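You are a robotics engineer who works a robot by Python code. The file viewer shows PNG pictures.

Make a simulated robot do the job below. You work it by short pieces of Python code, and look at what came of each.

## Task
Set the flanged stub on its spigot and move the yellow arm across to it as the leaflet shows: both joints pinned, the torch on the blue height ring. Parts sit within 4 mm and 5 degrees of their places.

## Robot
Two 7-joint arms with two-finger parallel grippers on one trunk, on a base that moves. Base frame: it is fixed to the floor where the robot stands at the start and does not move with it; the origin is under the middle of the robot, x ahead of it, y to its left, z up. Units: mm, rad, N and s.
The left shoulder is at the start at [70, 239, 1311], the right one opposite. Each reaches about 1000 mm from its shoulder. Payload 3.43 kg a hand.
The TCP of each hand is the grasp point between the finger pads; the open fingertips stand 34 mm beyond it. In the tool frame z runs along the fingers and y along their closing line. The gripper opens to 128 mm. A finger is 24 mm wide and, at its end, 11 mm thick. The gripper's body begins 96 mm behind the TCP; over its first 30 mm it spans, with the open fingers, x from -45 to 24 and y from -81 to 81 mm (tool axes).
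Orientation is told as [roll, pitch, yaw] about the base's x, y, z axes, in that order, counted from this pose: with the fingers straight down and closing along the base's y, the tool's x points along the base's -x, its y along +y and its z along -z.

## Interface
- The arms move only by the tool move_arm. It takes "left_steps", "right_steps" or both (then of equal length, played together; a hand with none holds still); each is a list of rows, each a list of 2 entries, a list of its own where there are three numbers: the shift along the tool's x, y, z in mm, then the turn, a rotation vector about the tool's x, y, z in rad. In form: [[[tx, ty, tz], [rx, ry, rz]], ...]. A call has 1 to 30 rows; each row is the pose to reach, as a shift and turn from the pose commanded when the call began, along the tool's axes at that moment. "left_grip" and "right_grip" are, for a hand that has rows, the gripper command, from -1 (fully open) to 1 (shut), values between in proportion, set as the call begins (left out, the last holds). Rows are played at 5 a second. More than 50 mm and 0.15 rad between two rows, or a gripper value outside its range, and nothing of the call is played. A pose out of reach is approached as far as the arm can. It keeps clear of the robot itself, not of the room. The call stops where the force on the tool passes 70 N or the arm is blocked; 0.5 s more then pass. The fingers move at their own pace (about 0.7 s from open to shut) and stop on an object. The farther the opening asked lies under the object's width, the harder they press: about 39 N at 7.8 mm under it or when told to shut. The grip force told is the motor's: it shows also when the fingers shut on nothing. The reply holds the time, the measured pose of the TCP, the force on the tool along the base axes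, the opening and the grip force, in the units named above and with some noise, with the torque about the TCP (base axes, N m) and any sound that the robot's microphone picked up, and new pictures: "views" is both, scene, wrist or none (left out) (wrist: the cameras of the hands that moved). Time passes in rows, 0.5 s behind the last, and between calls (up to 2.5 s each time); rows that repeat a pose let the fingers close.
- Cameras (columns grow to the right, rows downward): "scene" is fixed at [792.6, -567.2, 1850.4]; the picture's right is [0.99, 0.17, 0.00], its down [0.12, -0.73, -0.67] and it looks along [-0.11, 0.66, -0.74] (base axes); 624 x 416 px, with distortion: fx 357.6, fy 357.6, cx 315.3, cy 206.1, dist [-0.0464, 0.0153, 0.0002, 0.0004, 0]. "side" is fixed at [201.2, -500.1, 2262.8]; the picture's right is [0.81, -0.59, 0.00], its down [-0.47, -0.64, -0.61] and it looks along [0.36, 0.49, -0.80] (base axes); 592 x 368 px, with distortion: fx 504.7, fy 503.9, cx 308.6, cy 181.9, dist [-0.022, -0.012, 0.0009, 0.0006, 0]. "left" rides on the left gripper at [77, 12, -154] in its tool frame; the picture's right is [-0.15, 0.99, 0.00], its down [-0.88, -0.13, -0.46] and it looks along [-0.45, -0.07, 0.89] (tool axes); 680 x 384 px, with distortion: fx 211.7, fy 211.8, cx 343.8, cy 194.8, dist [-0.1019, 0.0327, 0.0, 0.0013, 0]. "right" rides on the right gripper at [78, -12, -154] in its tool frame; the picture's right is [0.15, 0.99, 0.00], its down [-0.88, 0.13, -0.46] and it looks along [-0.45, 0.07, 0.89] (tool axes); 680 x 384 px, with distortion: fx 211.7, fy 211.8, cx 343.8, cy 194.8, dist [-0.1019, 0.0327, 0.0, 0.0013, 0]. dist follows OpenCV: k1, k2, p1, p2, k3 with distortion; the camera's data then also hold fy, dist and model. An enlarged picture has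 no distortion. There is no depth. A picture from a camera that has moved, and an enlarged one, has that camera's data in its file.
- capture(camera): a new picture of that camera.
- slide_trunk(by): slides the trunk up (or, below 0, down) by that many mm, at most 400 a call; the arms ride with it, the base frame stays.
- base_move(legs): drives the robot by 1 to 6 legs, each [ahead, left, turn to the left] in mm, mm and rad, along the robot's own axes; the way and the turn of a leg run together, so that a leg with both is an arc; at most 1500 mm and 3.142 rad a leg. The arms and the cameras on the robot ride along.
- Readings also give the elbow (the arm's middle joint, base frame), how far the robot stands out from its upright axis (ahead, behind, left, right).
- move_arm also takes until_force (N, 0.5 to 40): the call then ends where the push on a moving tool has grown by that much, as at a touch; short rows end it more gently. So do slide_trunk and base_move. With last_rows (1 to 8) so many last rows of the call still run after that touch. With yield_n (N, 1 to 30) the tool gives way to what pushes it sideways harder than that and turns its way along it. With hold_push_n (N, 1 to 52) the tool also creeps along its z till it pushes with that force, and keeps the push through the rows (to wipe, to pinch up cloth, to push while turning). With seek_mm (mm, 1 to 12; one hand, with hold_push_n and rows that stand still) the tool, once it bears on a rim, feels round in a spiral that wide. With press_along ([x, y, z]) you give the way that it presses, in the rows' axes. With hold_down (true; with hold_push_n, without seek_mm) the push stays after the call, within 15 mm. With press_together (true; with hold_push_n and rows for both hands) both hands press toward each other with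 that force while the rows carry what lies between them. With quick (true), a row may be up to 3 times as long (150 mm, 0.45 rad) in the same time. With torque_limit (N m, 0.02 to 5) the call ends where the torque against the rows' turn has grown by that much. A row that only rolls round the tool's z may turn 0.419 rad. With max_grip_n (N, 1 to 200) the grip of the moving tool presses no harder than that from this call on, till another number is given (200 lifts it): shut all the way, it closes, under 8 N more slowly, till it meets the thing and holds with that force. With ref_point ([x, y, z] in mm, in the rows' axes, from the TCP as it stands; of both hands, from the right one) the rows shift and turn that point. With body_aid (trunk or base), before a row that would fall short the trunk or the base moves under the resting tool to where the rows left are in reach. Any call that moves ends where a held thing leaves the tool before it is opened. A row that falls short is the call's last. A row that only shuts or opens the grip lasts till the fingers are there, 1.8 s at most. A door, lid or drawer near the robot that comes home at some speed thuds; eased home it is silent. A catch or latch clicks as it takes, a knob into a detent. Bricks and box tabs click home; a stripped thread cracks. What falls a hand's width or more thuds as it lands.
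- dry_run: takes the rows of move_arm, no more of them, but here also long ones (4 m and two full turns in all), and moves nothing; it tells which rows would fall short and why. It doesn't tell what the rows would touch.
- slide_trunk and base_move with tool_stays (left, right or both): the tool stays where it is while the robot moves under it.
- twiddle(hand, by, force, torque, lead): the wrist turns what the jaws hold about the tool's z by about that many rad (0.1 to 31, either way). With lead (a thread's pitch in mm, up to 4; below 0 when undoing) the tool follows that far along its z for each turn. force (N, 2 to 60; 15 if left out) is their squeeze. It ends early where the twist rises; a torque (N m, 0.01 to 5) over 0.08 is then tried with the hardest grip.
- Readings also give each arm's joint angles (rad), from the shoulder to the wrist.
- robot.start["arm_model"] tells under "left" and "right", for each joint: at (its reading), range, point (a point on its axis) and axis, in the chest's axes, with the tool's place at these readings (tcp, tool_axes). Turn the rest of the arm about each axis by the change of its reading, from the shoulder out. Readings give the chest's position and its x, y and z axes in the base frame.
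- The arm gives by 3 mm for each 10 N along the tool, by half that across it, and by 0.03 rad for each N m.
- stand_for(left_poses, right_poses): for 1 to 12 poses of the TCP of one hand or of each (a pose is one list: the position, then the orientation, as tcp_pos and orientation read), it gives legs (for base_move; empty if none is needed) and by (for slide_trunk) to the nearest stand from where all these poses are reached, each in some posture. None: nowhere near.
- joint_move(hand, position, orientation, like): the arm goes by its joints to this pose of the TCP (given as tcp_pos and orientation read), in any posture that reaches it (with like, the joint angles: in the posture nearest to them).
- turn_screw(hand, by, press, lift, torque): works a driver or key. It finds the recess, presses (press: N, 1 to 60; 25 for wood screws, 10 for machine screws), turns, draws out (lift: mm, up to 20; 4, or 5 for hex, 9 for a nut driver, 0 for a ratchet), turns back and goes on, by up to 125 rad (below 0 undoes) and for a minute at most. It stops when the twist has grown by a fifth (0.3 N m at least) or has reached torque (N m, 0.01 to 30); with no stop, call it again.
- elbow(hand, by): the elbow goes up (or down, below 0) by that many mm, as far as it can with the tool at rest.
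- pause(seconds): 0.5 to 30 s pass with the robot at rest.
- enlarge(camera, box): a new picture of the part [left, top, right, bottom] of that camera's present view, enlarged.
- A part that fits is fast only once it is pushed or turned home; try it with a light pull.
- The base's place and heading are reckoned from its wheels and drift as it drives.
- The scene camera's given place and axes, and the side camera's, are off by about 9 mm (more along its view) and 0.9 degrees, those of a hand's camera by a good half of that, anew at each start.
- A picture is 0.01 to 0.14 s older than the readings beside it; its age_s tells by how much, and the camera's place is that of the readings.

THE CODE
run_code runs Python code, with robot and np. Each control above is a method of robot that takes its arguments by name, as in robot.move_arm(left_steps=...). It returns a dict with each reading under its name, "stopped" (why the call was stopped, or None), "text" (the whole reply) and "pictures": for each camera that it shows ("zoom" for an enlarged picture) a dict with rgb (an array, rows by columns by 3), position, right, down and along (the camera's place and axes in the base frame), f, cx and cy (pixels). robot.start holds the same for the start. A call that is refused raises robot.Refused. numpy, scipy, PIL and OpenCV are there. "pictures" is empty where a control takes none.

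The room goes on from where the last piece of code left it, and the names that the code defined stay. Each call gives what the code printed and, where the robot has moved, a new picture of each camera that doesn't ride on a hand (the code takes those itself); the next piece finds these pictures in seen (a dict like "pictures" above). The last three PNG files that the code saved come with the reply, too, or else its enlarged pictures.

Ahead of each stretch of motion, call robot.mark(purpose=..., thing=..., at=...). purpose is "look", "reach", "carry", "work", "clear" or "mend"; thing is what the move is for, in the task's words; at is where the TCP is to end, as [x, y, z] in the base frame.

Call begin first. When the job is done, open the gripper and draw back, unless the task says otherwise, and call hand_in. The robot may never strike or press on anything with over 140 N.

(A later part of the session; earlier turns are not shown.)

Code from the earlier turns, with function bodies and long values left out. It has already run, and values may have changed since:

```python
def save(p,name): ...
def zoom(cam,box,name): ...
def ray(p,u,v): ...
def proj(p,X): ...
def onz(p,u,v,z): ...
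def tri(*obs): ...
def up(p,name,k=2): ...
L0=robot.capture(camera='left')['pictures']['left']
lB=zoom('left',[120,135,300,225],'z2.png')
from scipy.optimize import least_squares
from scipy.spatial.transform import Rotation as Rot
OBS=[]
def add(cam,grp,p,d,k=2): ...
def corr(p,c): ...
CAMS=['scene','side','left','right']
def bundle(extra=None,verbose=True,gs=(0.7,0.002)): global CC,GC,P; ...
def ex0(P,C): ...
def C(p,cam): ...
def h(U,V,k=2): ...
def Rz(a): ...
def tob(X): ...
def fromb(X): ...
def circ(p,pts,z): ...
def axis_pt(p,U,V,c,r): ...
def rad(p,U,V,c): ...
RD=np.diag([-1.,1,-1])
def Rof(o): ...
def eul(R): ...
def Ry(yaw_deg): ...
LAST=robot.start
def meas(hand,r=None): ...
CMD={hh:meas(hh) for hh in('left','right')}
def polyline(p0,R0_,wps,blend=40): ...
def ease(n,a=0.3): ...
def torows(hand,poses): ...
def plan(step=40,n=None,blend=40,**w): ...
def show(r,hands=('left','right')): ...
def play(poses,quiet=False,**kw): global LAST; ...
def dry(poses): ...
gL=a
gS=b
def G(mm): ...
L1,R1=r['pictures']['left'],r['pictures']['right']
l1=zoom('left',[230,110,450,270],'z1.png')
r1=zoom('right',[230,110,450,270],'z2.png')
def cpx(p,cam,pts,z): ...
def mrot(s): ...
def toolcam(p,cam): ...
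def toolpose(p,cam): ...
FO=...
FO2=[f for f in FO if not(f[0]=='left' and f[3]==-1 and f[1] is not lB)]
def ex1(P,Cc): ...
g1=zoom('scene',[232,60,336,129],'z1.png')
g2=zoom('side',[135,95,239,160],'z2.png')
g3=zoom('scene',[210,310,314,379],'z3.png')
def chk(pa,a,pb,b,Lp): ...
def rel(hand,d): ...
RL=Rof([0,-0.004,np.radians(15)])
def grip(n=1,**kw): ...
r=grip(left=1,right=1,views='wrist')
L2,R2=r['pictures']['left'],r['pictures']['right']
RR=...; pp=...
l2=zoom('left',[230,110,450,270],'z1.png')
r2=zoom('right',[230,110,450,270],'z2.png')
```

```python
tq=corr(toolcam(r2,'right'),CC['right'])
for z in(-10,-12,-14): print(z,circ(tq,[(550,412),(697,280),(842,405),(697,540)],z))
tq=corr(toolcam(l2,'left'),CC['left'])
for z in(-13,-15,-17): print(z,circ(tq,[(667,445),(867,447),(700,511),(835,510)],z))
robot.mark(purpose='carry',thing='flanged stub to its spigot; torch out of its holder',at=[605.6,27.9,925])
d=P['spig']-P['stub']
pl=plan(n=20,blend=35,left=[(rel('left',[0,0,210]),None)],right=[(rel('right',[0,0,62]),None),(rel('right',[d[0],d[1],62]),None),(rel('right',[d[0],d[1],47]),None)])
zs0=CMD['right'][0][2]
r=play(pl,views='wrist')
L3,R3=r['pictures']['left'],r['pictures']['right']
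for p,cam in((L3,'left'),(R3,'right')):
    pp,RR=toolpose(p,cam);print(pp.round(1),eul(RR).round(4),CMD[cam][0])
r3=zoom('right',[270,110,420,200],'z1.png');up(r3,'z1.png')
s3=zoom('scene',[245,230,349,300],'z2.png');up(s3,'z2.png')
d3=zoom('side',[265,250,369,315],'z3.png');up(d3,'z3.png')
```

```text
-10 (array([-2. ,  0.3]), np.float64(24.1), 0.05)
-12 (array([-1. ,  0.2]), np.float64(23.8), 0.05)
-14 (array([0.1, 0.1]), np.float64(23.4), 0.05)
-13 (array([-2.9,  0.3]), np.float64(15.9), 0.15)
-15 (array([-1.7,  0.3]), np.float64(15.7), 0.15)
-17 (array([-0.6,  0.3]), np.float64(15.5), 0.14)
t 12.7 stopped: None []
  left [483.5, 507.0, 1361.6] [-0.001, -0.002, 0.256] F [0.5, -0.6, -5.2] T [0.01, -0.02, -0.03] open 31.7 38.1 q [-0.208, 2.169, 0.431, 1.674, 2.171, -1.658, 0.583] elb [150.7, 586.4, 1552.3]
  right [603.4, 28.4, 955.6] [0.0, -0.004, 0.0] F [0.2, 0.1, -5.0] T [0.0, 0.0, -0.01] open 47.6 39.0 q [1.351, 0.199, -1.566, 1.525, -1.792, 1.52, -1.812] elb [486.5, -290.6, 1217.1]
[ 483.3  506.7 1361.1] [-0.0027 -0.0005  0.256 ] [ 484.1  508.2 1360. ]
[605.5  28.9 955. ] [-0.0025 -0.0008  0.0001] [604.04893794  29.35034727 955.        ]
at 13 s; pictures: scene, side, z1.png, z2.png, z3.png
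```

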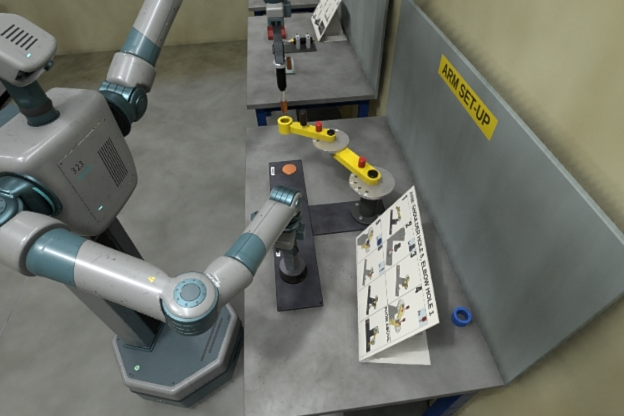

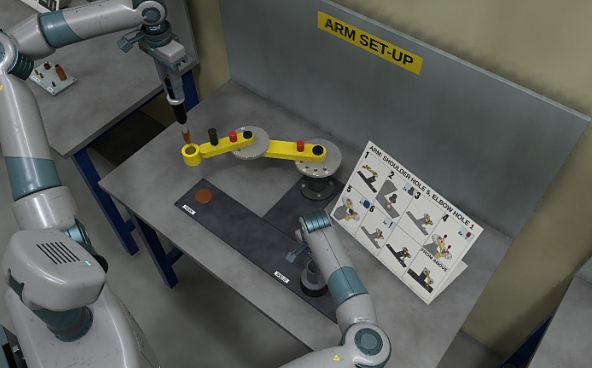

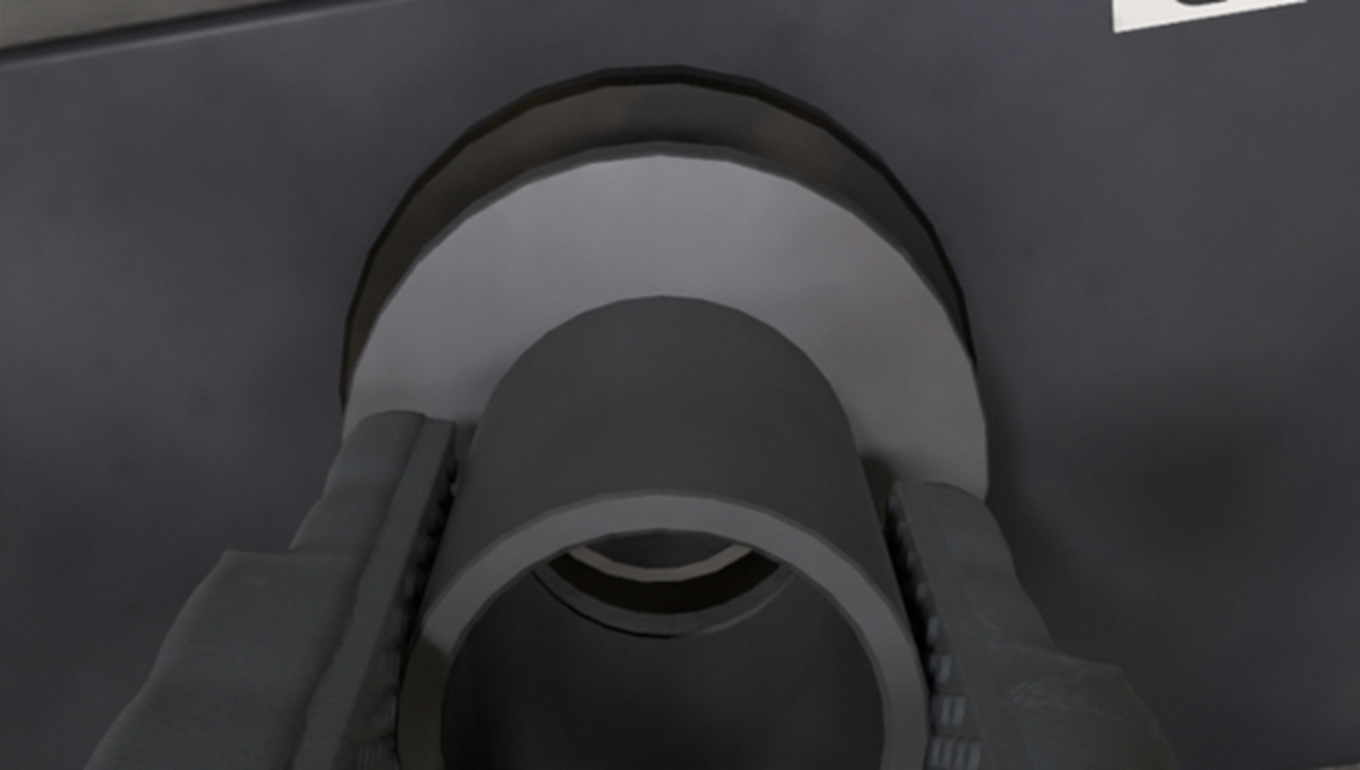

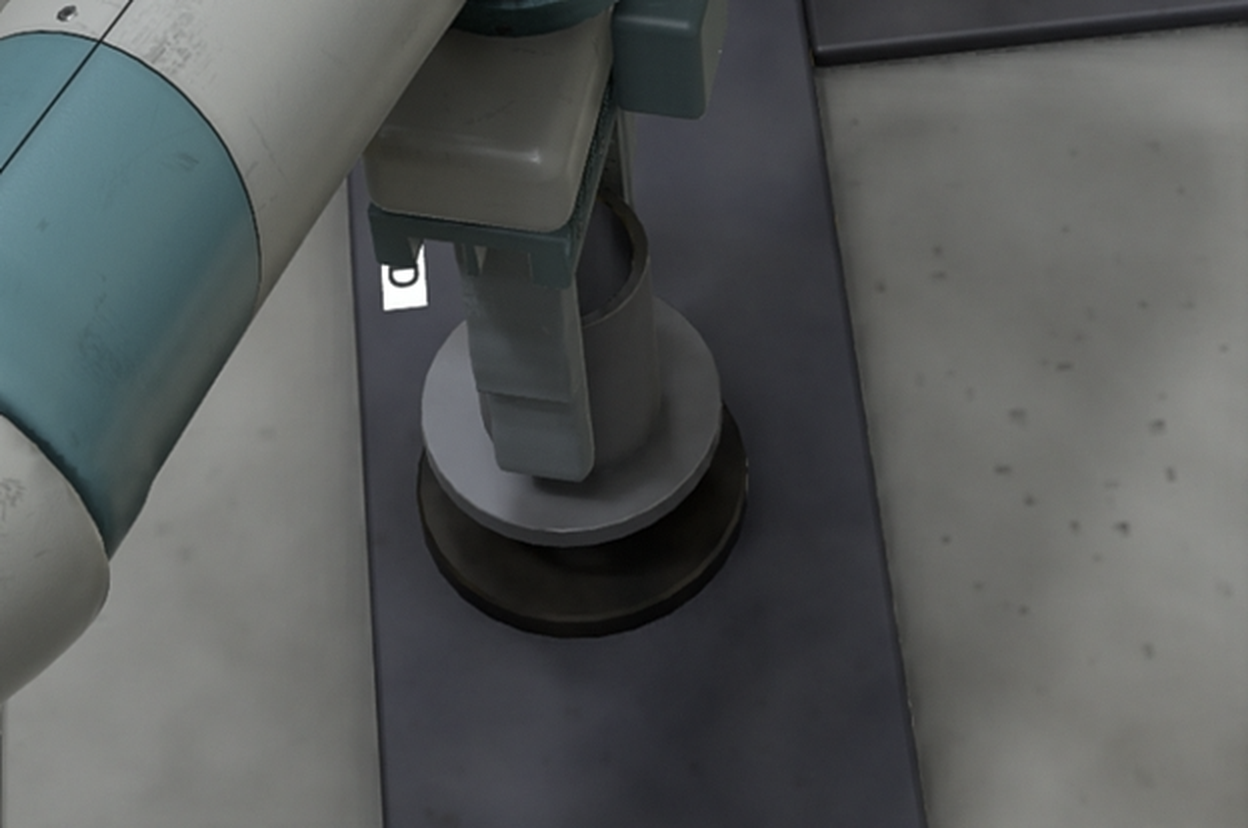

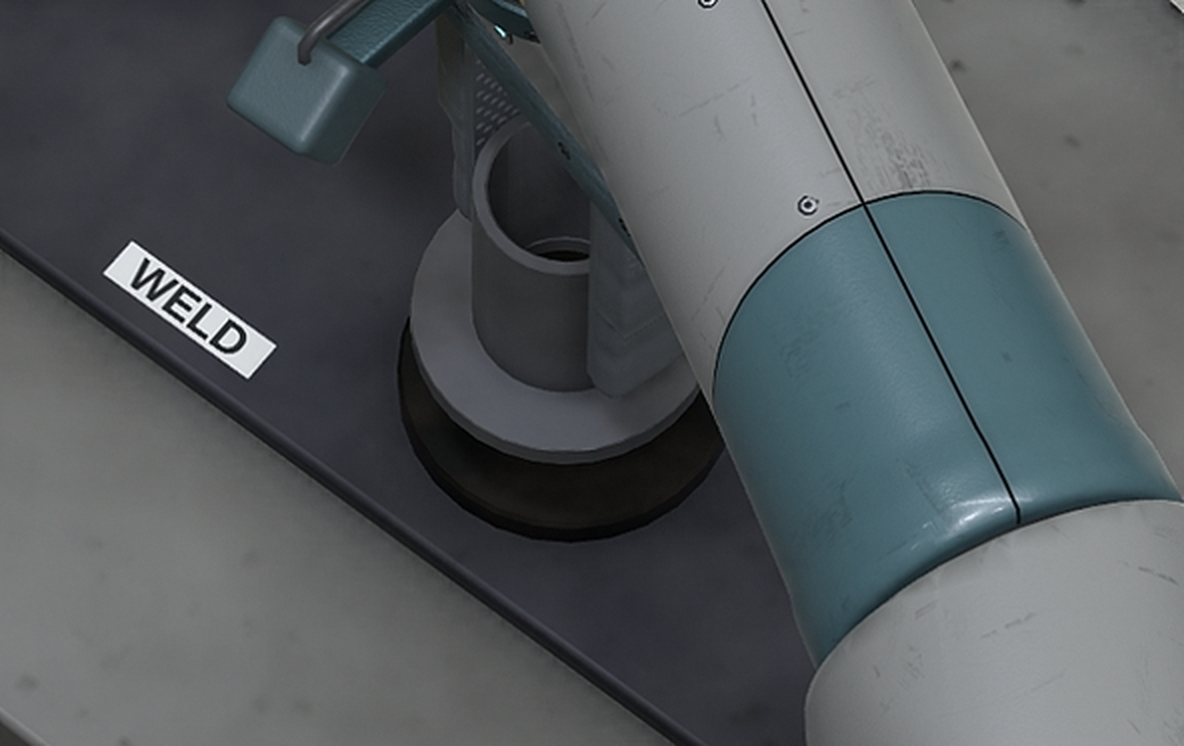

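```python
for z in (899,901,903):
    print(z,circ(C(s3,'scene'),[(422,410),(450,490),(565,531),(680,484),(721,395),(690,322)],z),circ(C(d3,'side'),[(411,300),(435,385),(500,438),(565,451),(650,431),(435,237)],z),circ(C(r3,'right'),[(352,400),(450,232),(665,155),(870,229),(986,430)],z))
print('seat',circ(C(r3,'right'),[(353,340),(450,158),(665,83),(870,160),(955,290)],864.7),P['spig'])
```

```text
899 (array([603.9,  29.3]), np.float64(39.9), 0.43) (array([604.9,  28.7]), np.float64(39.9), 0.21) (array([606.3,  29.1]), np.float64(39.9), 0.17)
901 (array([604.3,  28.1]), np.float64(39.8), 0.42) (array([604.3,  27.9]), np.float64(39.9), 0.21) (array([605.6,  29. ]), np.float64(39.5), 0.17)
903 (array([604.7,  26.8]), np.float64(39.8), 0.42) (array([603.7,  27.1]), np.float64(39.8), 0.21) (array([604.9,  28.9]), np.float64(39.1), 0.17)
seat (array([606.8,  28.2]), np.float64(44.0), 0.15) [605.59899595  27.85197844 883.651963  ]
at 13 s; pictures: none, as the robot has not moved
```

```python
def line(hand,ds): return {hand:[(rel(hand,d),CMD[hand][1]) for d in ds]}
r=play(line('right',[[1.1,-.5,-z] for z in (5,10,15,20,24,27,30,32,34)]),until_force=9,views='wrist')
print(r['text'][:300]);print(toolpose(r['pictures']['right'],'right')[0])
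s4=zoom('scene',[245,230,349,300],'z2.png');up(s4,'z2.png')
```

```text
t 15.1 stopped: stopped in row 9 (right hand): the force on the tool changed by as much as was asked; the commanded pose now lies on the row's line, as far along as the tool got []
  right [603.9, 28.4, 928.2] [0.001, -0.004, 0.0] F [-1.9, 0.8, -2.5] T [0.06, -0.01, 0.04] open 47.6 39.3 q [1.318, 0.195, -1.587, 1.496, -1.82, 1.485, -1.829] elb [482.4, -292.4, 1202.7]
time_s: 15.1
left_tcp_pos: [483.8, 507.3, 1361.7]
left_orientation: [-0.001, -0.002, 0.256]
left_contact_force: [0.3, 0.6, -6.3]
left_torque: [0.01, 0.0, 0.0]
left_opening: 31.7
left_grasp_force: 38.9
left_joint angles: [-0.211, 2.171, 0.431, 1.67, 2.171, -1.658, 0.581]
left_elbow: [152.5, 587.0, 15
[606.78046427  28.88634452 929.28829035]
at 15 s; pictures: scene, side, z2.png
```

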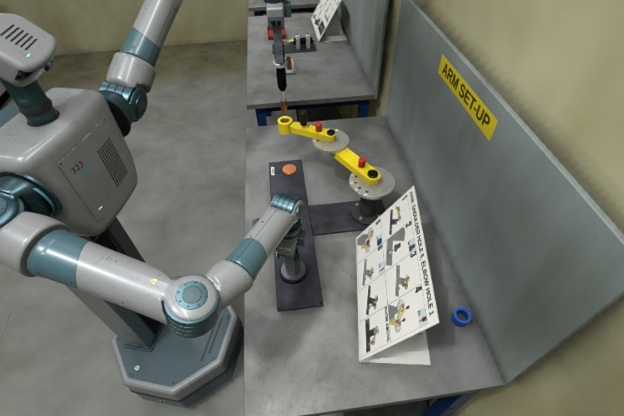

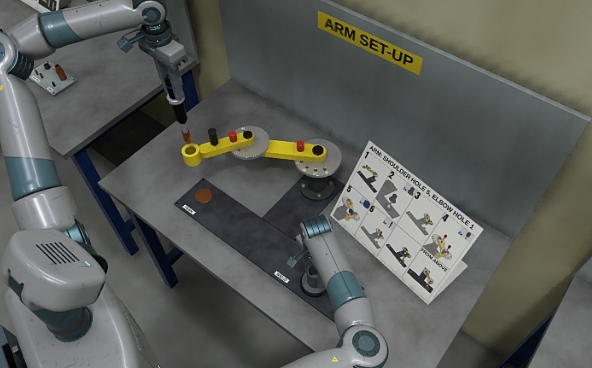

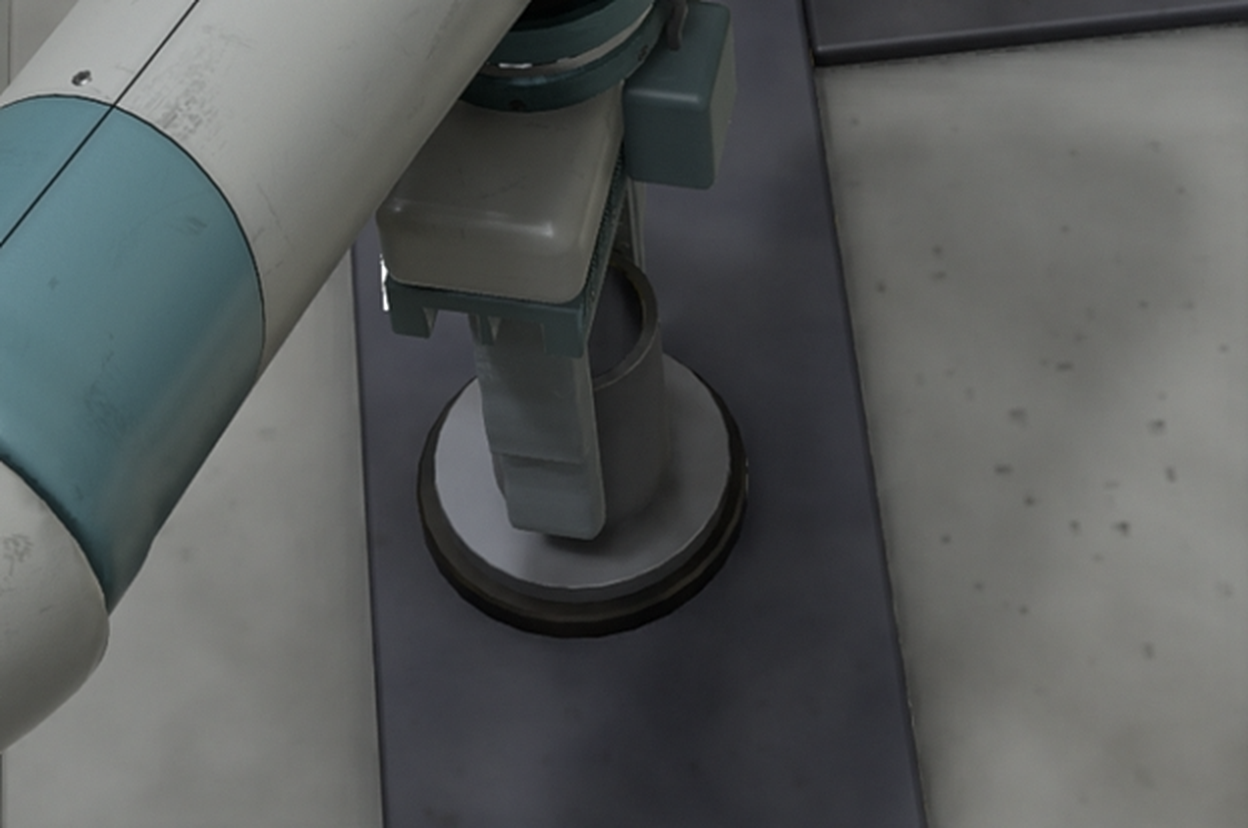

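```python
CMD['right']=(np.array([605.15,28.85,928.8]),Rof([0,-0.002,0]))
def play(poses,quiet=False,**kw):
    global LAST
    old={hh:(CMD[hh],meas(hh)[0]) for hh in poses}
    r=robot.move_arm(**{hh+'_steps':torows(hh,ps) for hh,ps in poses.items()},**kw)
    LAST={**LAST,**r}
    for hh,ps in poses.items():
        if 'yield_n' in kw or 'hold_push_n' in kw:
            CMD[hh]=(meas(hh)[0]+old[hh][0][0]-old[hh][1],ps[-1][1])
        elif r['stopped']:
            m=meas(hh)[0]+old[hh][0][0]-old[hh][1];Q=[old[hh][0]]+list(ps);best=None
            for (a,Ra),(b,Rb) in zip(Q[:-1],Q[1:]):
                t=np.clip((m-a)@(b-a)/max((b-a)@(b-a),1e-9),0,1);p=a+t*(b-a);e=np.linalg.norm(p-m)
                if best is None or e<best[0]: best=(e,p,Ra@Rot.from_rotvec(t*Rot.from_matrix(Ra.T@Rb).as_rotvec()).as_matrix())
            CMD[hh]=best[1:]
        else: CMD[hh]=ps[-1]
    if not quiet: show(r,list(poses))
    return r
def still(poses,n=1): return {hh:[CMD[hh]]*n+list(ps) for hh,ps in poses.items()}
def leg_to(x,y,th):
    x0,y0,t0=LAST['robot x, y, heading'];d=(Rz(-t0)@[x-x0,y-y0,0])[:2];a=th-t0
    V=np.eye(2) if abs(a)<1e-4 else np.array([[np.sin(a),-(1-np.cos(a))],[1-np.cos(a),np.sin(a)]])/a
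    return [*np.linalg.solve(V,d).round(1).tolist(),round(float(a),4)]
def drive(legs,**kw):
    global LAST
    x0,y0,t0=LAST['robot x, y, heading']
    r=robot.base_move(legs=legs,**kw);LAST={**LAST,**r};x1,y1,t1=r['robot x, y, heading']
    for hh in CMD:
        p,R=CMD[hh];CMD[hh]=(Rz(t1-t0)@(p-[x0,y0,0])+[x1,y1,0],Rz(t1-t0)@R)
    show(r);print(r['robot x, y, heading'],r['chest position']);return r
O=np.array([*P['scap'][:2],0]);v=P['spf']-P['swf'];BA=np.arctan2(v[1],v[0])-np.pi/2
ST1=(165,152,0.468)
tgt=Rz(-ST1[2]-0.004)@(np.array([*P['epin'][:2],1210])-[ST1[0],ST1[1],0]);print(tgt,leg_to(*ST1))
pl=still(plan(right=[(rel('right',[0,0,85]),None),(tgt,Ry(42-27))]))
dry(pl)
robot.mark(purpose='clear',thing='flanged stub',at=tgt.tolist())
r=play(pl,right_grip=G(66),views='wrist')
R4=r['pictures']['right'];up(R4,'z1.png')
s4=zoom('scene',[245,230,349,300],'z2.png');up(s4,'z2.png')
d4=zoom('side',[150,95,270,175],'z3.png');up(d4,'z3.png')
```

```text
[ 547.74868502   84.41430908 1210.        ] [197.6, 111.6, 0.472]
every row is in reach
t 18.2 stopped: None []
  right [546.8, 83.5, 1210.4] [-0.005, -0.003, 0.263] F [0.0, 0.4, 0.4] T [-0.01, 0.03, 0.0] open 66.0 0.1 q [1.728, 0.094, -1.403, 1.597, -1.415, 1.747, -1.874] elb [494.7, -247.9, 1385.6]
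at 18 s; pictures: scene, side, z1.png, z2.png, z3.png
```

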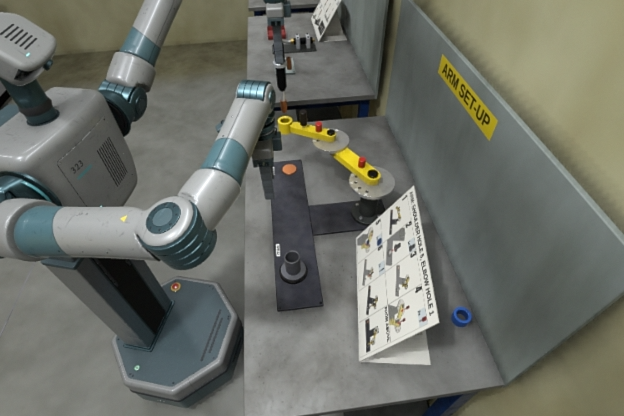

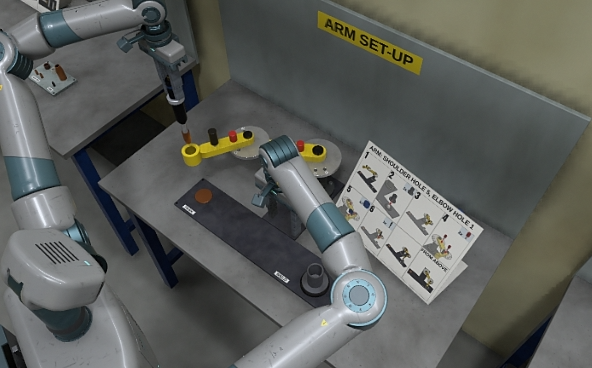

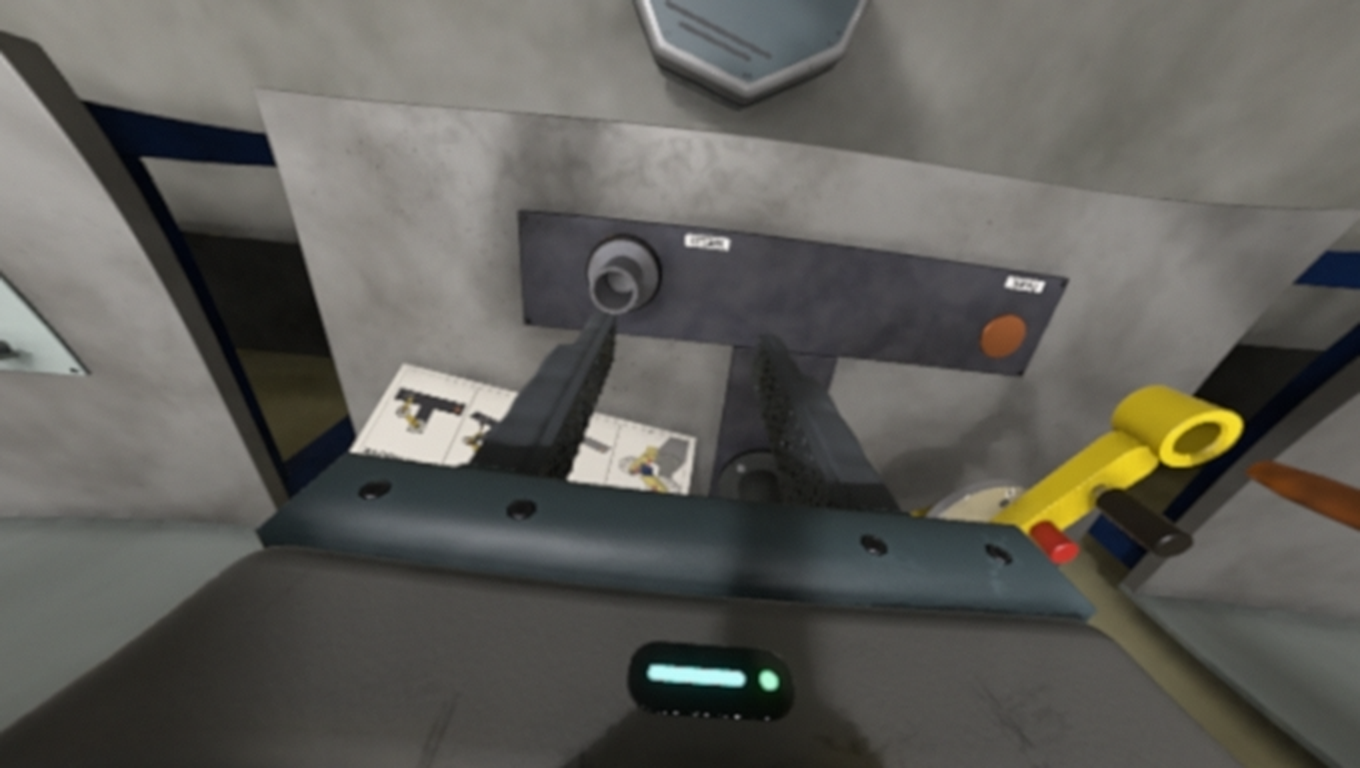

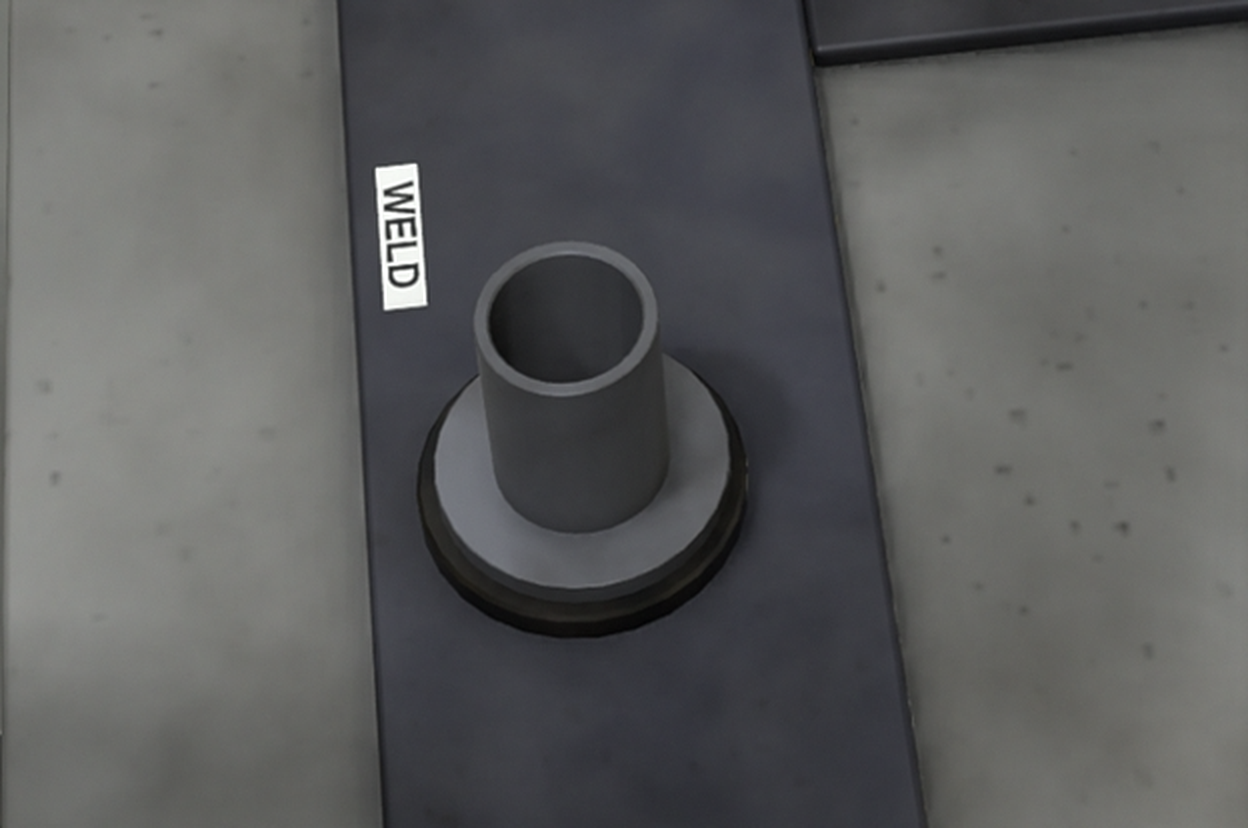

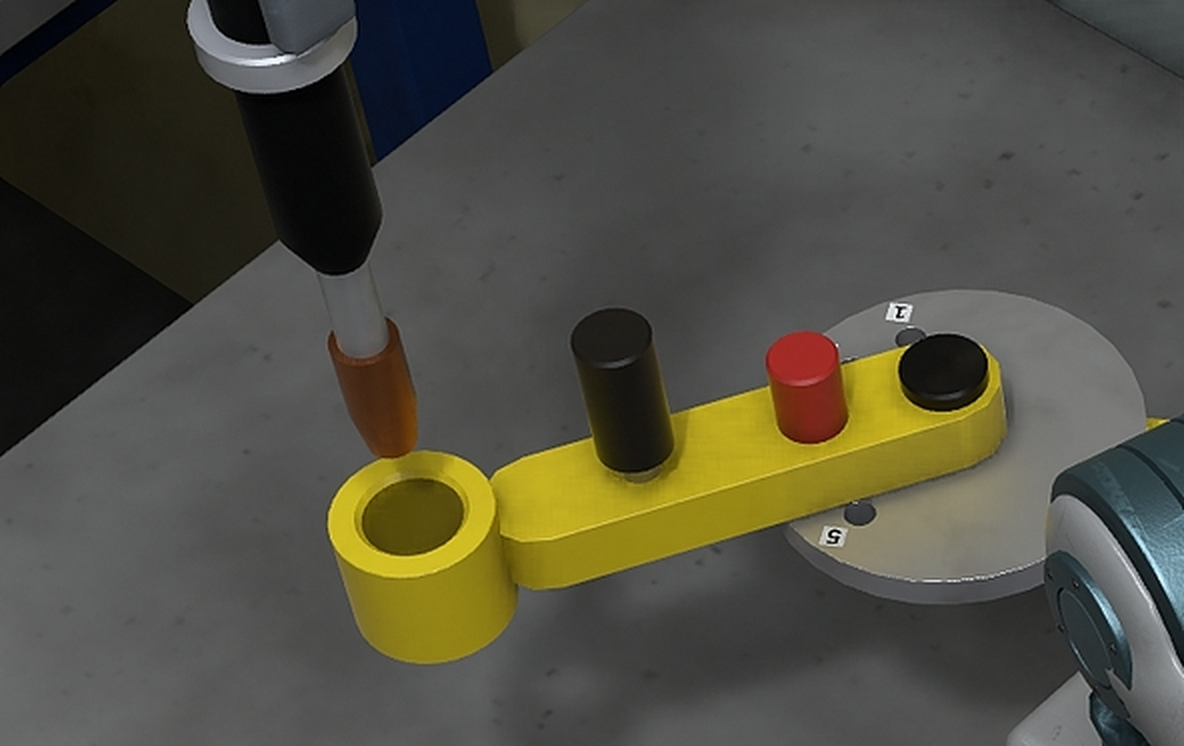

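```python
print('stub top',[circ(C(s4,'scene'),[(475,322),(570,241),(658,315),(562,396)],z) for z in(937,939,941)])
print('holder',circ(C(d4,'side'),[(328,517),(415,451),(496,512),(410,578)],1097.5),circ(C(d4,'side'),[(362,518),(413,478),(463,514),(412,555)],1095))
r4a=zoom('right',[240,95,380,175],'z1.png');up(r4a,'z1.png')
r4b=zoom('right',[470,130,630,290],'z2.png');up(r4b,'z2.png')
robot.mark(purpose='reach',thing='elbow pin',at=[614.5,476.2,1130])
r=drive([leg_to(*ST1)])
r5=zoom('right',[160,100,480,275],'z3.png');up(r5,'z3.png')
```

```text
stub top [(array([605.2,  30.4]), np.float64(23.9), 0.18), (array([605.6,  29.1]), np.float64(23.9), 0.18), (array([606. ,  27.8]), np.float64(23.8), 0.18)]
holder (array([484.1, 506.1]), np.float64(27.1), 0.02) (array([484.3, 507.3]), np.float64(16.4), 0.1)
t 21.0 stopped: None []
  left [362.4, 825.6, 1361.2] [-0.003, 0.0, 0.732] F [-0.3, -0.6, -5.5] T [0.05, -0.02, 0.01] open 31.7 39.1 q [-0.211, 2.169, 0.431, 1.676, 2.171, -1.655, 0.585] elb [31.5, 746.4, 1552.1]
  right [610.8, 476.4, 1210.6] [-0.003, -0.004, 0.736] F [0.3, -0.2, 0.2] T [0.01, 0.01, 0.0] open 66.0 0.0 q [1.728, 0.094, -1.403, 1.597, -1.415, 1.747, -1.876] elb [716.9, 159.2, 1383.8]
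[161.7, 156.2, 0.477] [168.0, 160.3, 1310.3]
at 21 s; pictures: scene, side, z1.png, z2.png, z3.png
```

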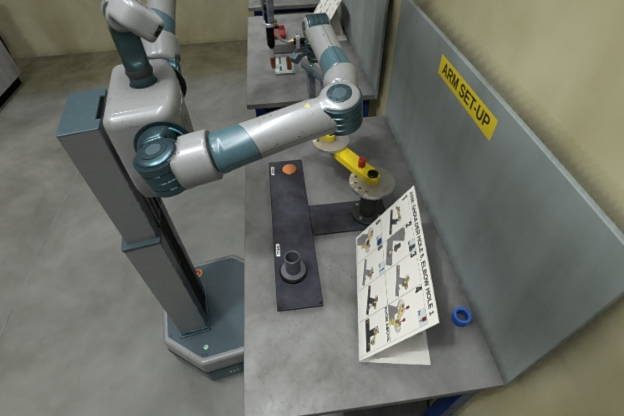

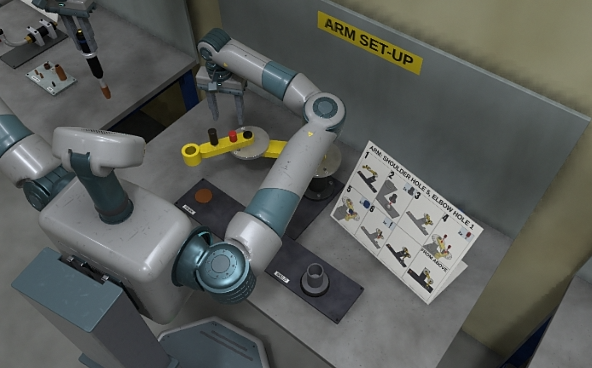

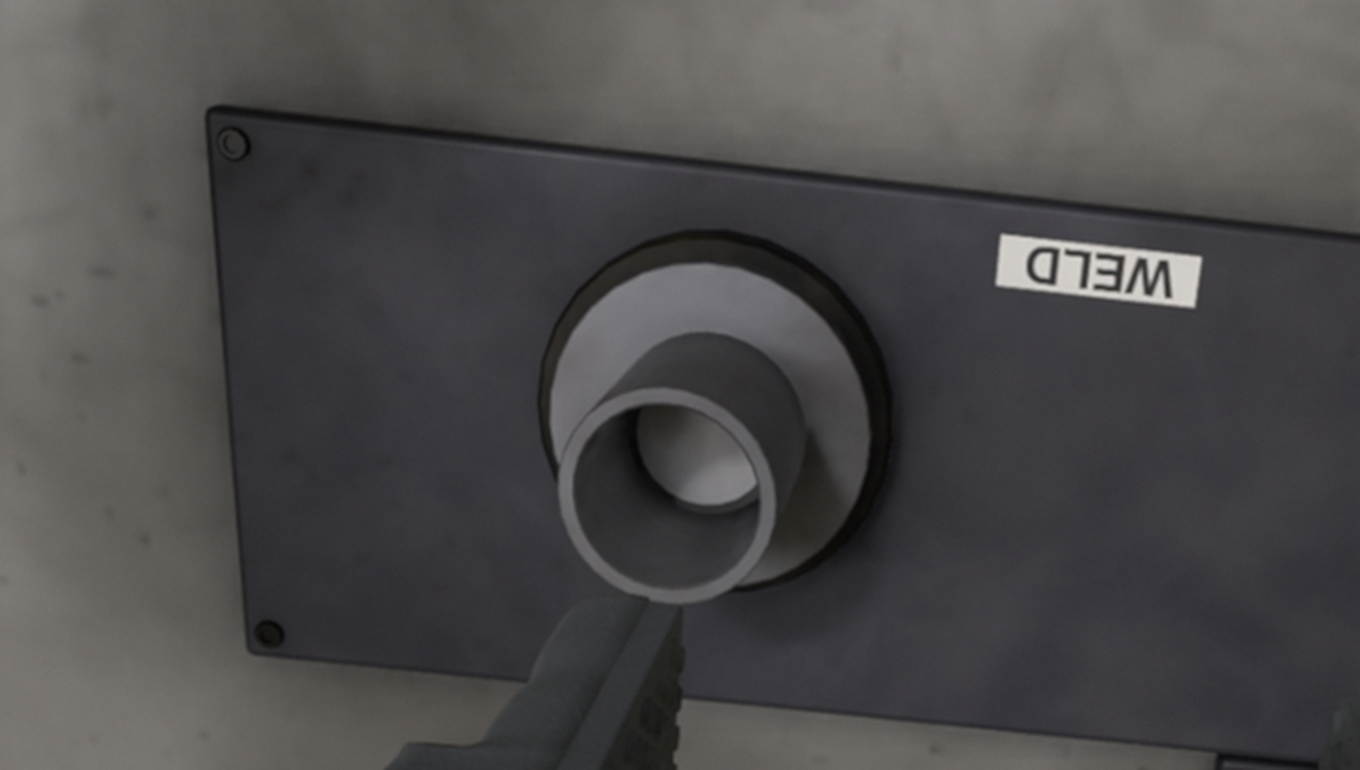

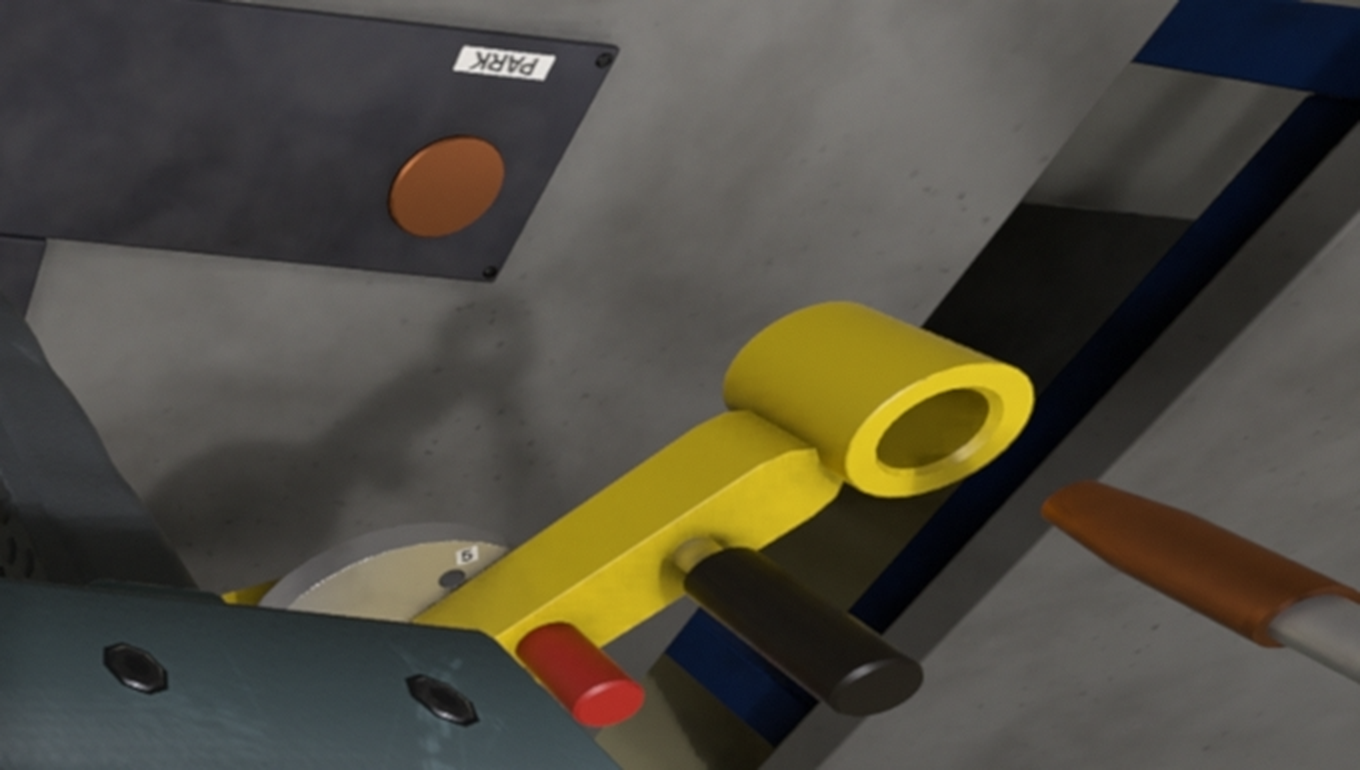

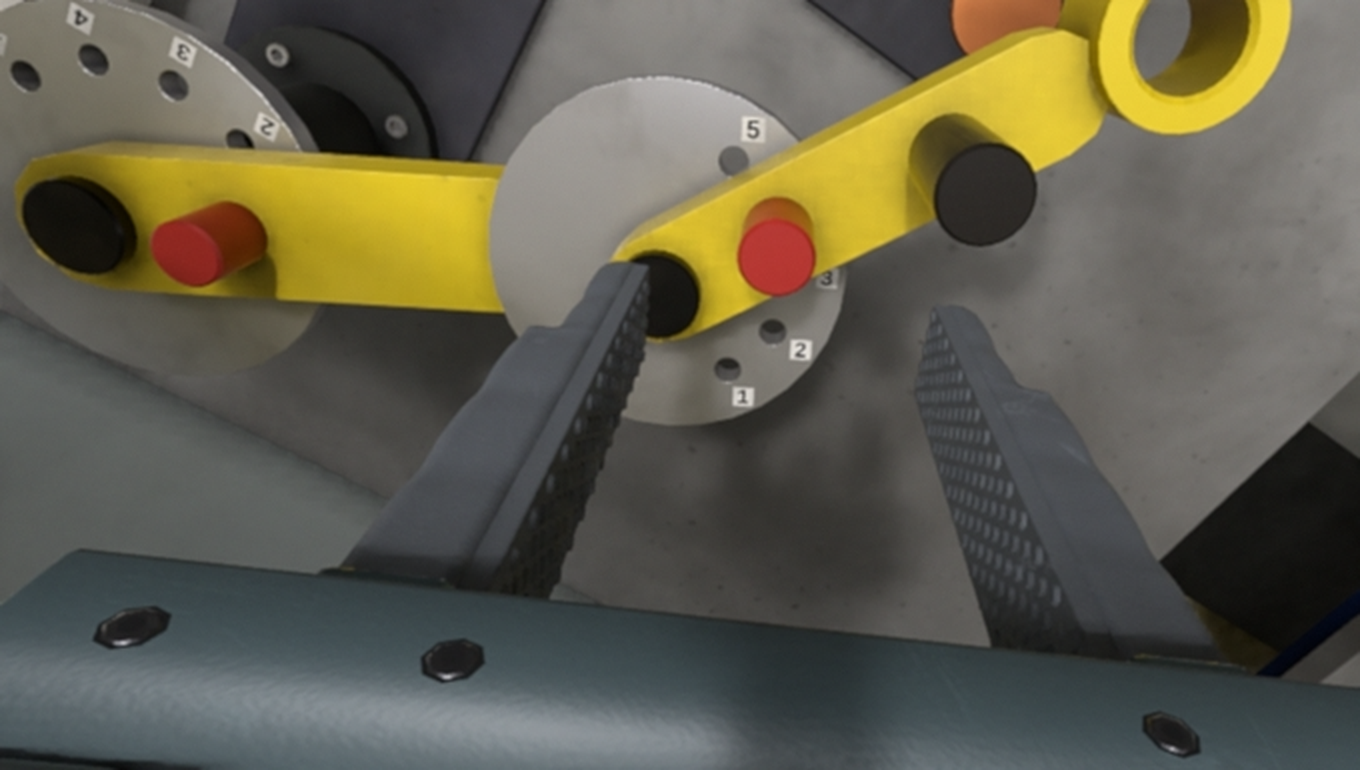

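```python
add('right','r4',r4a,dict(swf=(232,144),swb=(268,635),weld=(1098.5,271)))
add('right','r4',r4b,dict(parkl=(504.5,63),spf=(605,61),spb=(490,273),park=(447,187),eh5=(452,579),el5=(467,555),epin=(609,703),handle=(877,686)))
add('right','r5@1',r5,dict(epin=(777,257),handle=(985,195),eh5=(734,160),el5=(753,129),eh2=(772,332),el2=(800,350),eh1=(727,370),el1=(743,397),spin=(187,254),scap=(74,227),sh3=(173,86),sh4=(93,60),sh5=(25,76),sl3=(183,52),sl4=(80,18),sl2=(266,127),b1=(395,127),b2=(276,55)))
add('side','d',d4,dict(handle=(611,338),epin=(802,358),ecap=(943,368)))
def shiftcam(p,s):
    q=dict(p);R=Rz(s[2]);c=np.array([700,300,0.])
    q['position']=R@(np.array(p['position'])-c)+c+[s[0],s[1],0]
    for k in('right','down','along'): q[k]=R@np.array(p[k])
    return q
def bundle(extra=None,gs=(1.2,0.002),showp=None):
    global CC,GC,P,SC
    names=sorted({o[3] for o in OBS}); names=[n for n in names if len({o[1] for o in OBS if o[3]==n})>1]
    grps=sorted({o[1] for o in OBS if o[0] in('left','right')});sts=sorted({g.split('@')[1] for g in grps if '@' in g})
    ob=[o for o in OBS if o[3] in names];n1=24+6*len(grps);n0=n1+3*len(sts)
    X0=np.concatenate([np.zeros(n0)]+[P[n] if n in P else tri(*[(o[2],o[4],o[5]) for o in ob if o[3]==n])[0] for n in names])
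    for i,c in enumerate(CAMS): X0[6*i:6*i+6]=CC[c]
    pics={}
    for o in ob: pics.setdefault(id(o[2]),[]).append(o)
    def unpack(x):
        return {c:x[6*i:6*i+6] for i,c in enumerate(CAMS)},{g:x[24+6*i:30+6*i] for i,g in enumerate(grps)},{n:x[n0+3*i:n0+3*i+3] for i,n in enumerate(names)},{s:x[n1+3*i:n1+3*i+3] for i,s in enumerate(sts)}
    def res(x,sh=False):
        Cc,Gg,Pp,Ss=unpack(x);r=[]
        for L in pics.values():
            cam,g,p=L[0][:3]
            q=corr(p,Cc[cam]+(Gg[g] if g in Gg else 0))
            if '@' in g: q=shiftcam(q,Ss[g.split('@')[1]])
            e=proj(q,[Pp[o[3]] for o in L])-np.array([[o[4],o[5]] for o in L])
            if sh:
                for o,ee in zip(L,e):
                    if np.linalg.norm(ee)>1.2: print('  res',g,o[3],ee.round(1))
            r.append(e.ravel()/0.45)
        for c in CAMS:
            s=(8,0.012) if c in('scene','side') else (5,0.007)
            r.append(Cc[c][:3]/s[0]);r.append(Cc[c][3:]/s[1])
        for g in grps: r.append(Gg[g][:3]/gs[0]);r.append(Gg[g][3:]/gs[1])
        for s in sts: r.append(Ss[s]/[20,20,.03])
        if extra: r.append(np.array(extra(Pp,Cc)))
        return np.concatenate(r)
    s=least_squares(res,X0,x_scale='jac');CC,GC,P,SC=unpack(s.x);res(s.x,True)
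    print('cost',round(s.cost,1),len(s.fun),SC)
    for c in CAMS: print(c,CC[c][:3].round(1),CC[c][3:].round(4))
    for g in GC: print(g,GC[g][:3].round(1),GC[g][3:].round(4))
    for n in (showp or names): print(n,P[n].round(1))
bundle(ex1,showp=['epin','ecap','handle','torch','spin','scap','sh3','sh4','sh5','eh1','eh2','eh5','spig'])
def truetool(p,cam,g):
    q=corr(p,GC[g])
    if '@' in g: q=shiftcam(q,SC[g.split('@')[1]])
    return toolpose(q,cam)
pp,RR=truetool(r5,'right','r5@1');print(pp,eul(RR),CMD['right'][0],eul(CMD['right'][1]))
def pol(a,b): d=P[a]-P[b];return round(np.hypot(*d[:2]),1),round(np.degrees(np.arctan2(d[1],d[0]))%360,2)
for a,b in [('ecap','scap'),('spin','scap'),('sh2','scap'),('sh3','scap'),('sh4','scap'),('sh5','scap'),('sl5','scap'),('epin','ecap'),('handle','ecap'),('torch','ecap'),('eh5','ecap'),('eh2','ecap'),('eh1','ecap'),('el1','ecap'),('spf','swf')]: print(a,b,pol(a,b))
```

```text
cost 63.0 419 {'1': array([ 2.11155168, -1.40772835,  0.00212468])}
scene [2.9 2.9 4.2] [ 0.0053 -0.0139  0.006 ]
side [7.  4.5 7.5] [-0.0089 -0.0071 -0.0112]
left [-11.5   0.6   7. ] [-0.0024  0.0056 -0.0071]
right [1.2 4.1 4. ] [-0.0028  0.0003  0.006 ]
l0 [0.9 1.5 0.3] [ 0.0002  0.0006 -0.0013]
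l1 [ 0.7  0.3 -0.6] [-0.0013  0.0012  0.0004]
r0 [-1.1 -0.3  0.7] [ 0.0005 -0.0012  0.0011]
r1 [ 0.7 -0.6 -0.3] [-0.0001 -0.001  -0.001 ]
r4 [-0.3 -1.6  0.3] [ 0.0005 -0.0007 -0.0005]
r5@1 [-0.   0.4 -0.8] [0.0003 0.0024 0.0012]
epin [ 614.7  476.4 1116.4]
ecap [ 659.6  466.4 1092.7]
handle [ 557.2  489.9 1150.1]
torch [ 484.3  506.7 1178.2]
spin [ 780.3  353.9 1077.8]
scap [ 820.6  316.4 1055.2]
sh3 [ 768.   300.2 1021.6]
sh4 [ 783.1  276.1 1021.6]
sh5 [ 808.2  262.8 1021.7]
eh1 [ 669.9  511.  1060.9]
eh2 [ 646.6  510.5 1060. ]
eh5 [ 615.5  452.5 1060.9]
spig [606.2  28.2 883.9]
[ 612.00428825  478.71441845 1210.44436935] [-0.00333725 -0.00208983  0.74074668] [ 608.05254885  485.0388915  1210.        ] [0.         0.         0.74279939]
ecap scap (np.float64(220.1), np.float64(137.01))
spin scap (np.float64(55.1), np.float64(137.08))
sh2 scap (np.float64(54.8), np.float64(167.18))
sh3 scap (np.float64(55.0), np.float64(197.04))
sh4 scap (np.float64(55.0), np.float64(227.01))
sh5 scap (np.float64(55.0), np.float64(256.96))
sl5 scap (np.float64(69.0), np.float64(257.1))
epin ecap (np.float64(46.0), np.float64(167.46))
handle ecap (np.float64(105.0), np.float64(167.11))
torch ecap (np.float64(179.9), np.float64(167.07))
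eh5 ecap (np.float64(46.3), np.float64(197.58))
eh2 ecap (np.float64(46.0), np.float64(106.53))
eh1 ecap (np.float64(45.8), np.float64(77.09))
el1 ecap (np.float64(58.8), np.float64(76.88))
spf swf (np.float64(663.8), np.float64(107.05))
at 21 s; pictures: none, as the robot has not moved
```

```python
CMD['right']=(pp.copy(),Rz(0.740)@RD)
SH=P['scap'][:2].copy();B0=17.05
def uv(deg): return np.array([np.cos(np.radians(deg)),np.sin(np.radians(deg))])
def arm(a1,a2):
    e=SH+220*uv(a1);return dict(spin=SH+55*uv(a1),elbow=e,epin=e+46*uv(a1+a2),handle=e+105*uv(a1+a2),holder=e+180*uv(a1+a2))
A1=B0+120;A5=B0+240
def W(p,cam='right',st=None):
    return shiftcam(corr(p,CC[cam]),SC[st or STAND])
STAND='1'
def wtool(p,cam='right'):
    a,R=toolpose(shiftcam(p,SC[STAND]),cam);print('tool',a.round(1),eul(R).round(4),'cmd',CMD[cam][0].round(1),eul(CMD[cam][1]).round(4));return a,R
def wcap(cam='right'): return wtool(robot.capture(camera=cam)['pictures'][cam],cam)
E=P['epin'][:2]
r=play(plan(step=22,blend=20,right=[([*E,1180],None),([*E,1130],None)]),right_grip=G(40))
wcap()
r=grip(right=1)
r6=zoom('right',[270,130,420,215],'z1.png');up(r6,'z1.png');wtool(r6)
d6=zoom('side',[185,100,289,165],'z2.png');up(d6,'z2.png')
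```

```text
t 23.1 stopped: None []
  right [614.3, 474.8, 1130.7] [-0.005, -0.002, 0.736] F [-1.7, 0.0, -0.4] T [-0.02, 0.01, 0.0] open 39.7 0.0 q [1.62, 0.115, -1.478, 1.649, -1.522, 1.667, -1.866] elb [724.8, 152.0, 1335.1]
tool [ 616.8  474.6 1130.7] [-0.0064 -0.      0.738 ] cmd [ 614.7  476.4 1130. ] [0.   0.   0.74]
t 23.7 stopped: None []
  right [615.6, 474.6, 1130.8] [-0.006, 0.001, 0.737] F [-1.5, -0.5, 1.2] T [0.04, 0.04, 0.02] open 22.3 38.7 q [1.62, 0.115, -1.477, 1.646, -1.52, 1.667, -1.869] elb [724.8, 152.0, 1335.1]
tool [ 618.7  476.5 1129.9] [-0.0051  0.0018  0.74  ] cmd [ 614.7  476.4 1130. ] [0.   0.   0.74]
at 24 s; pictures: scene, side, z1.png, z2.png
```

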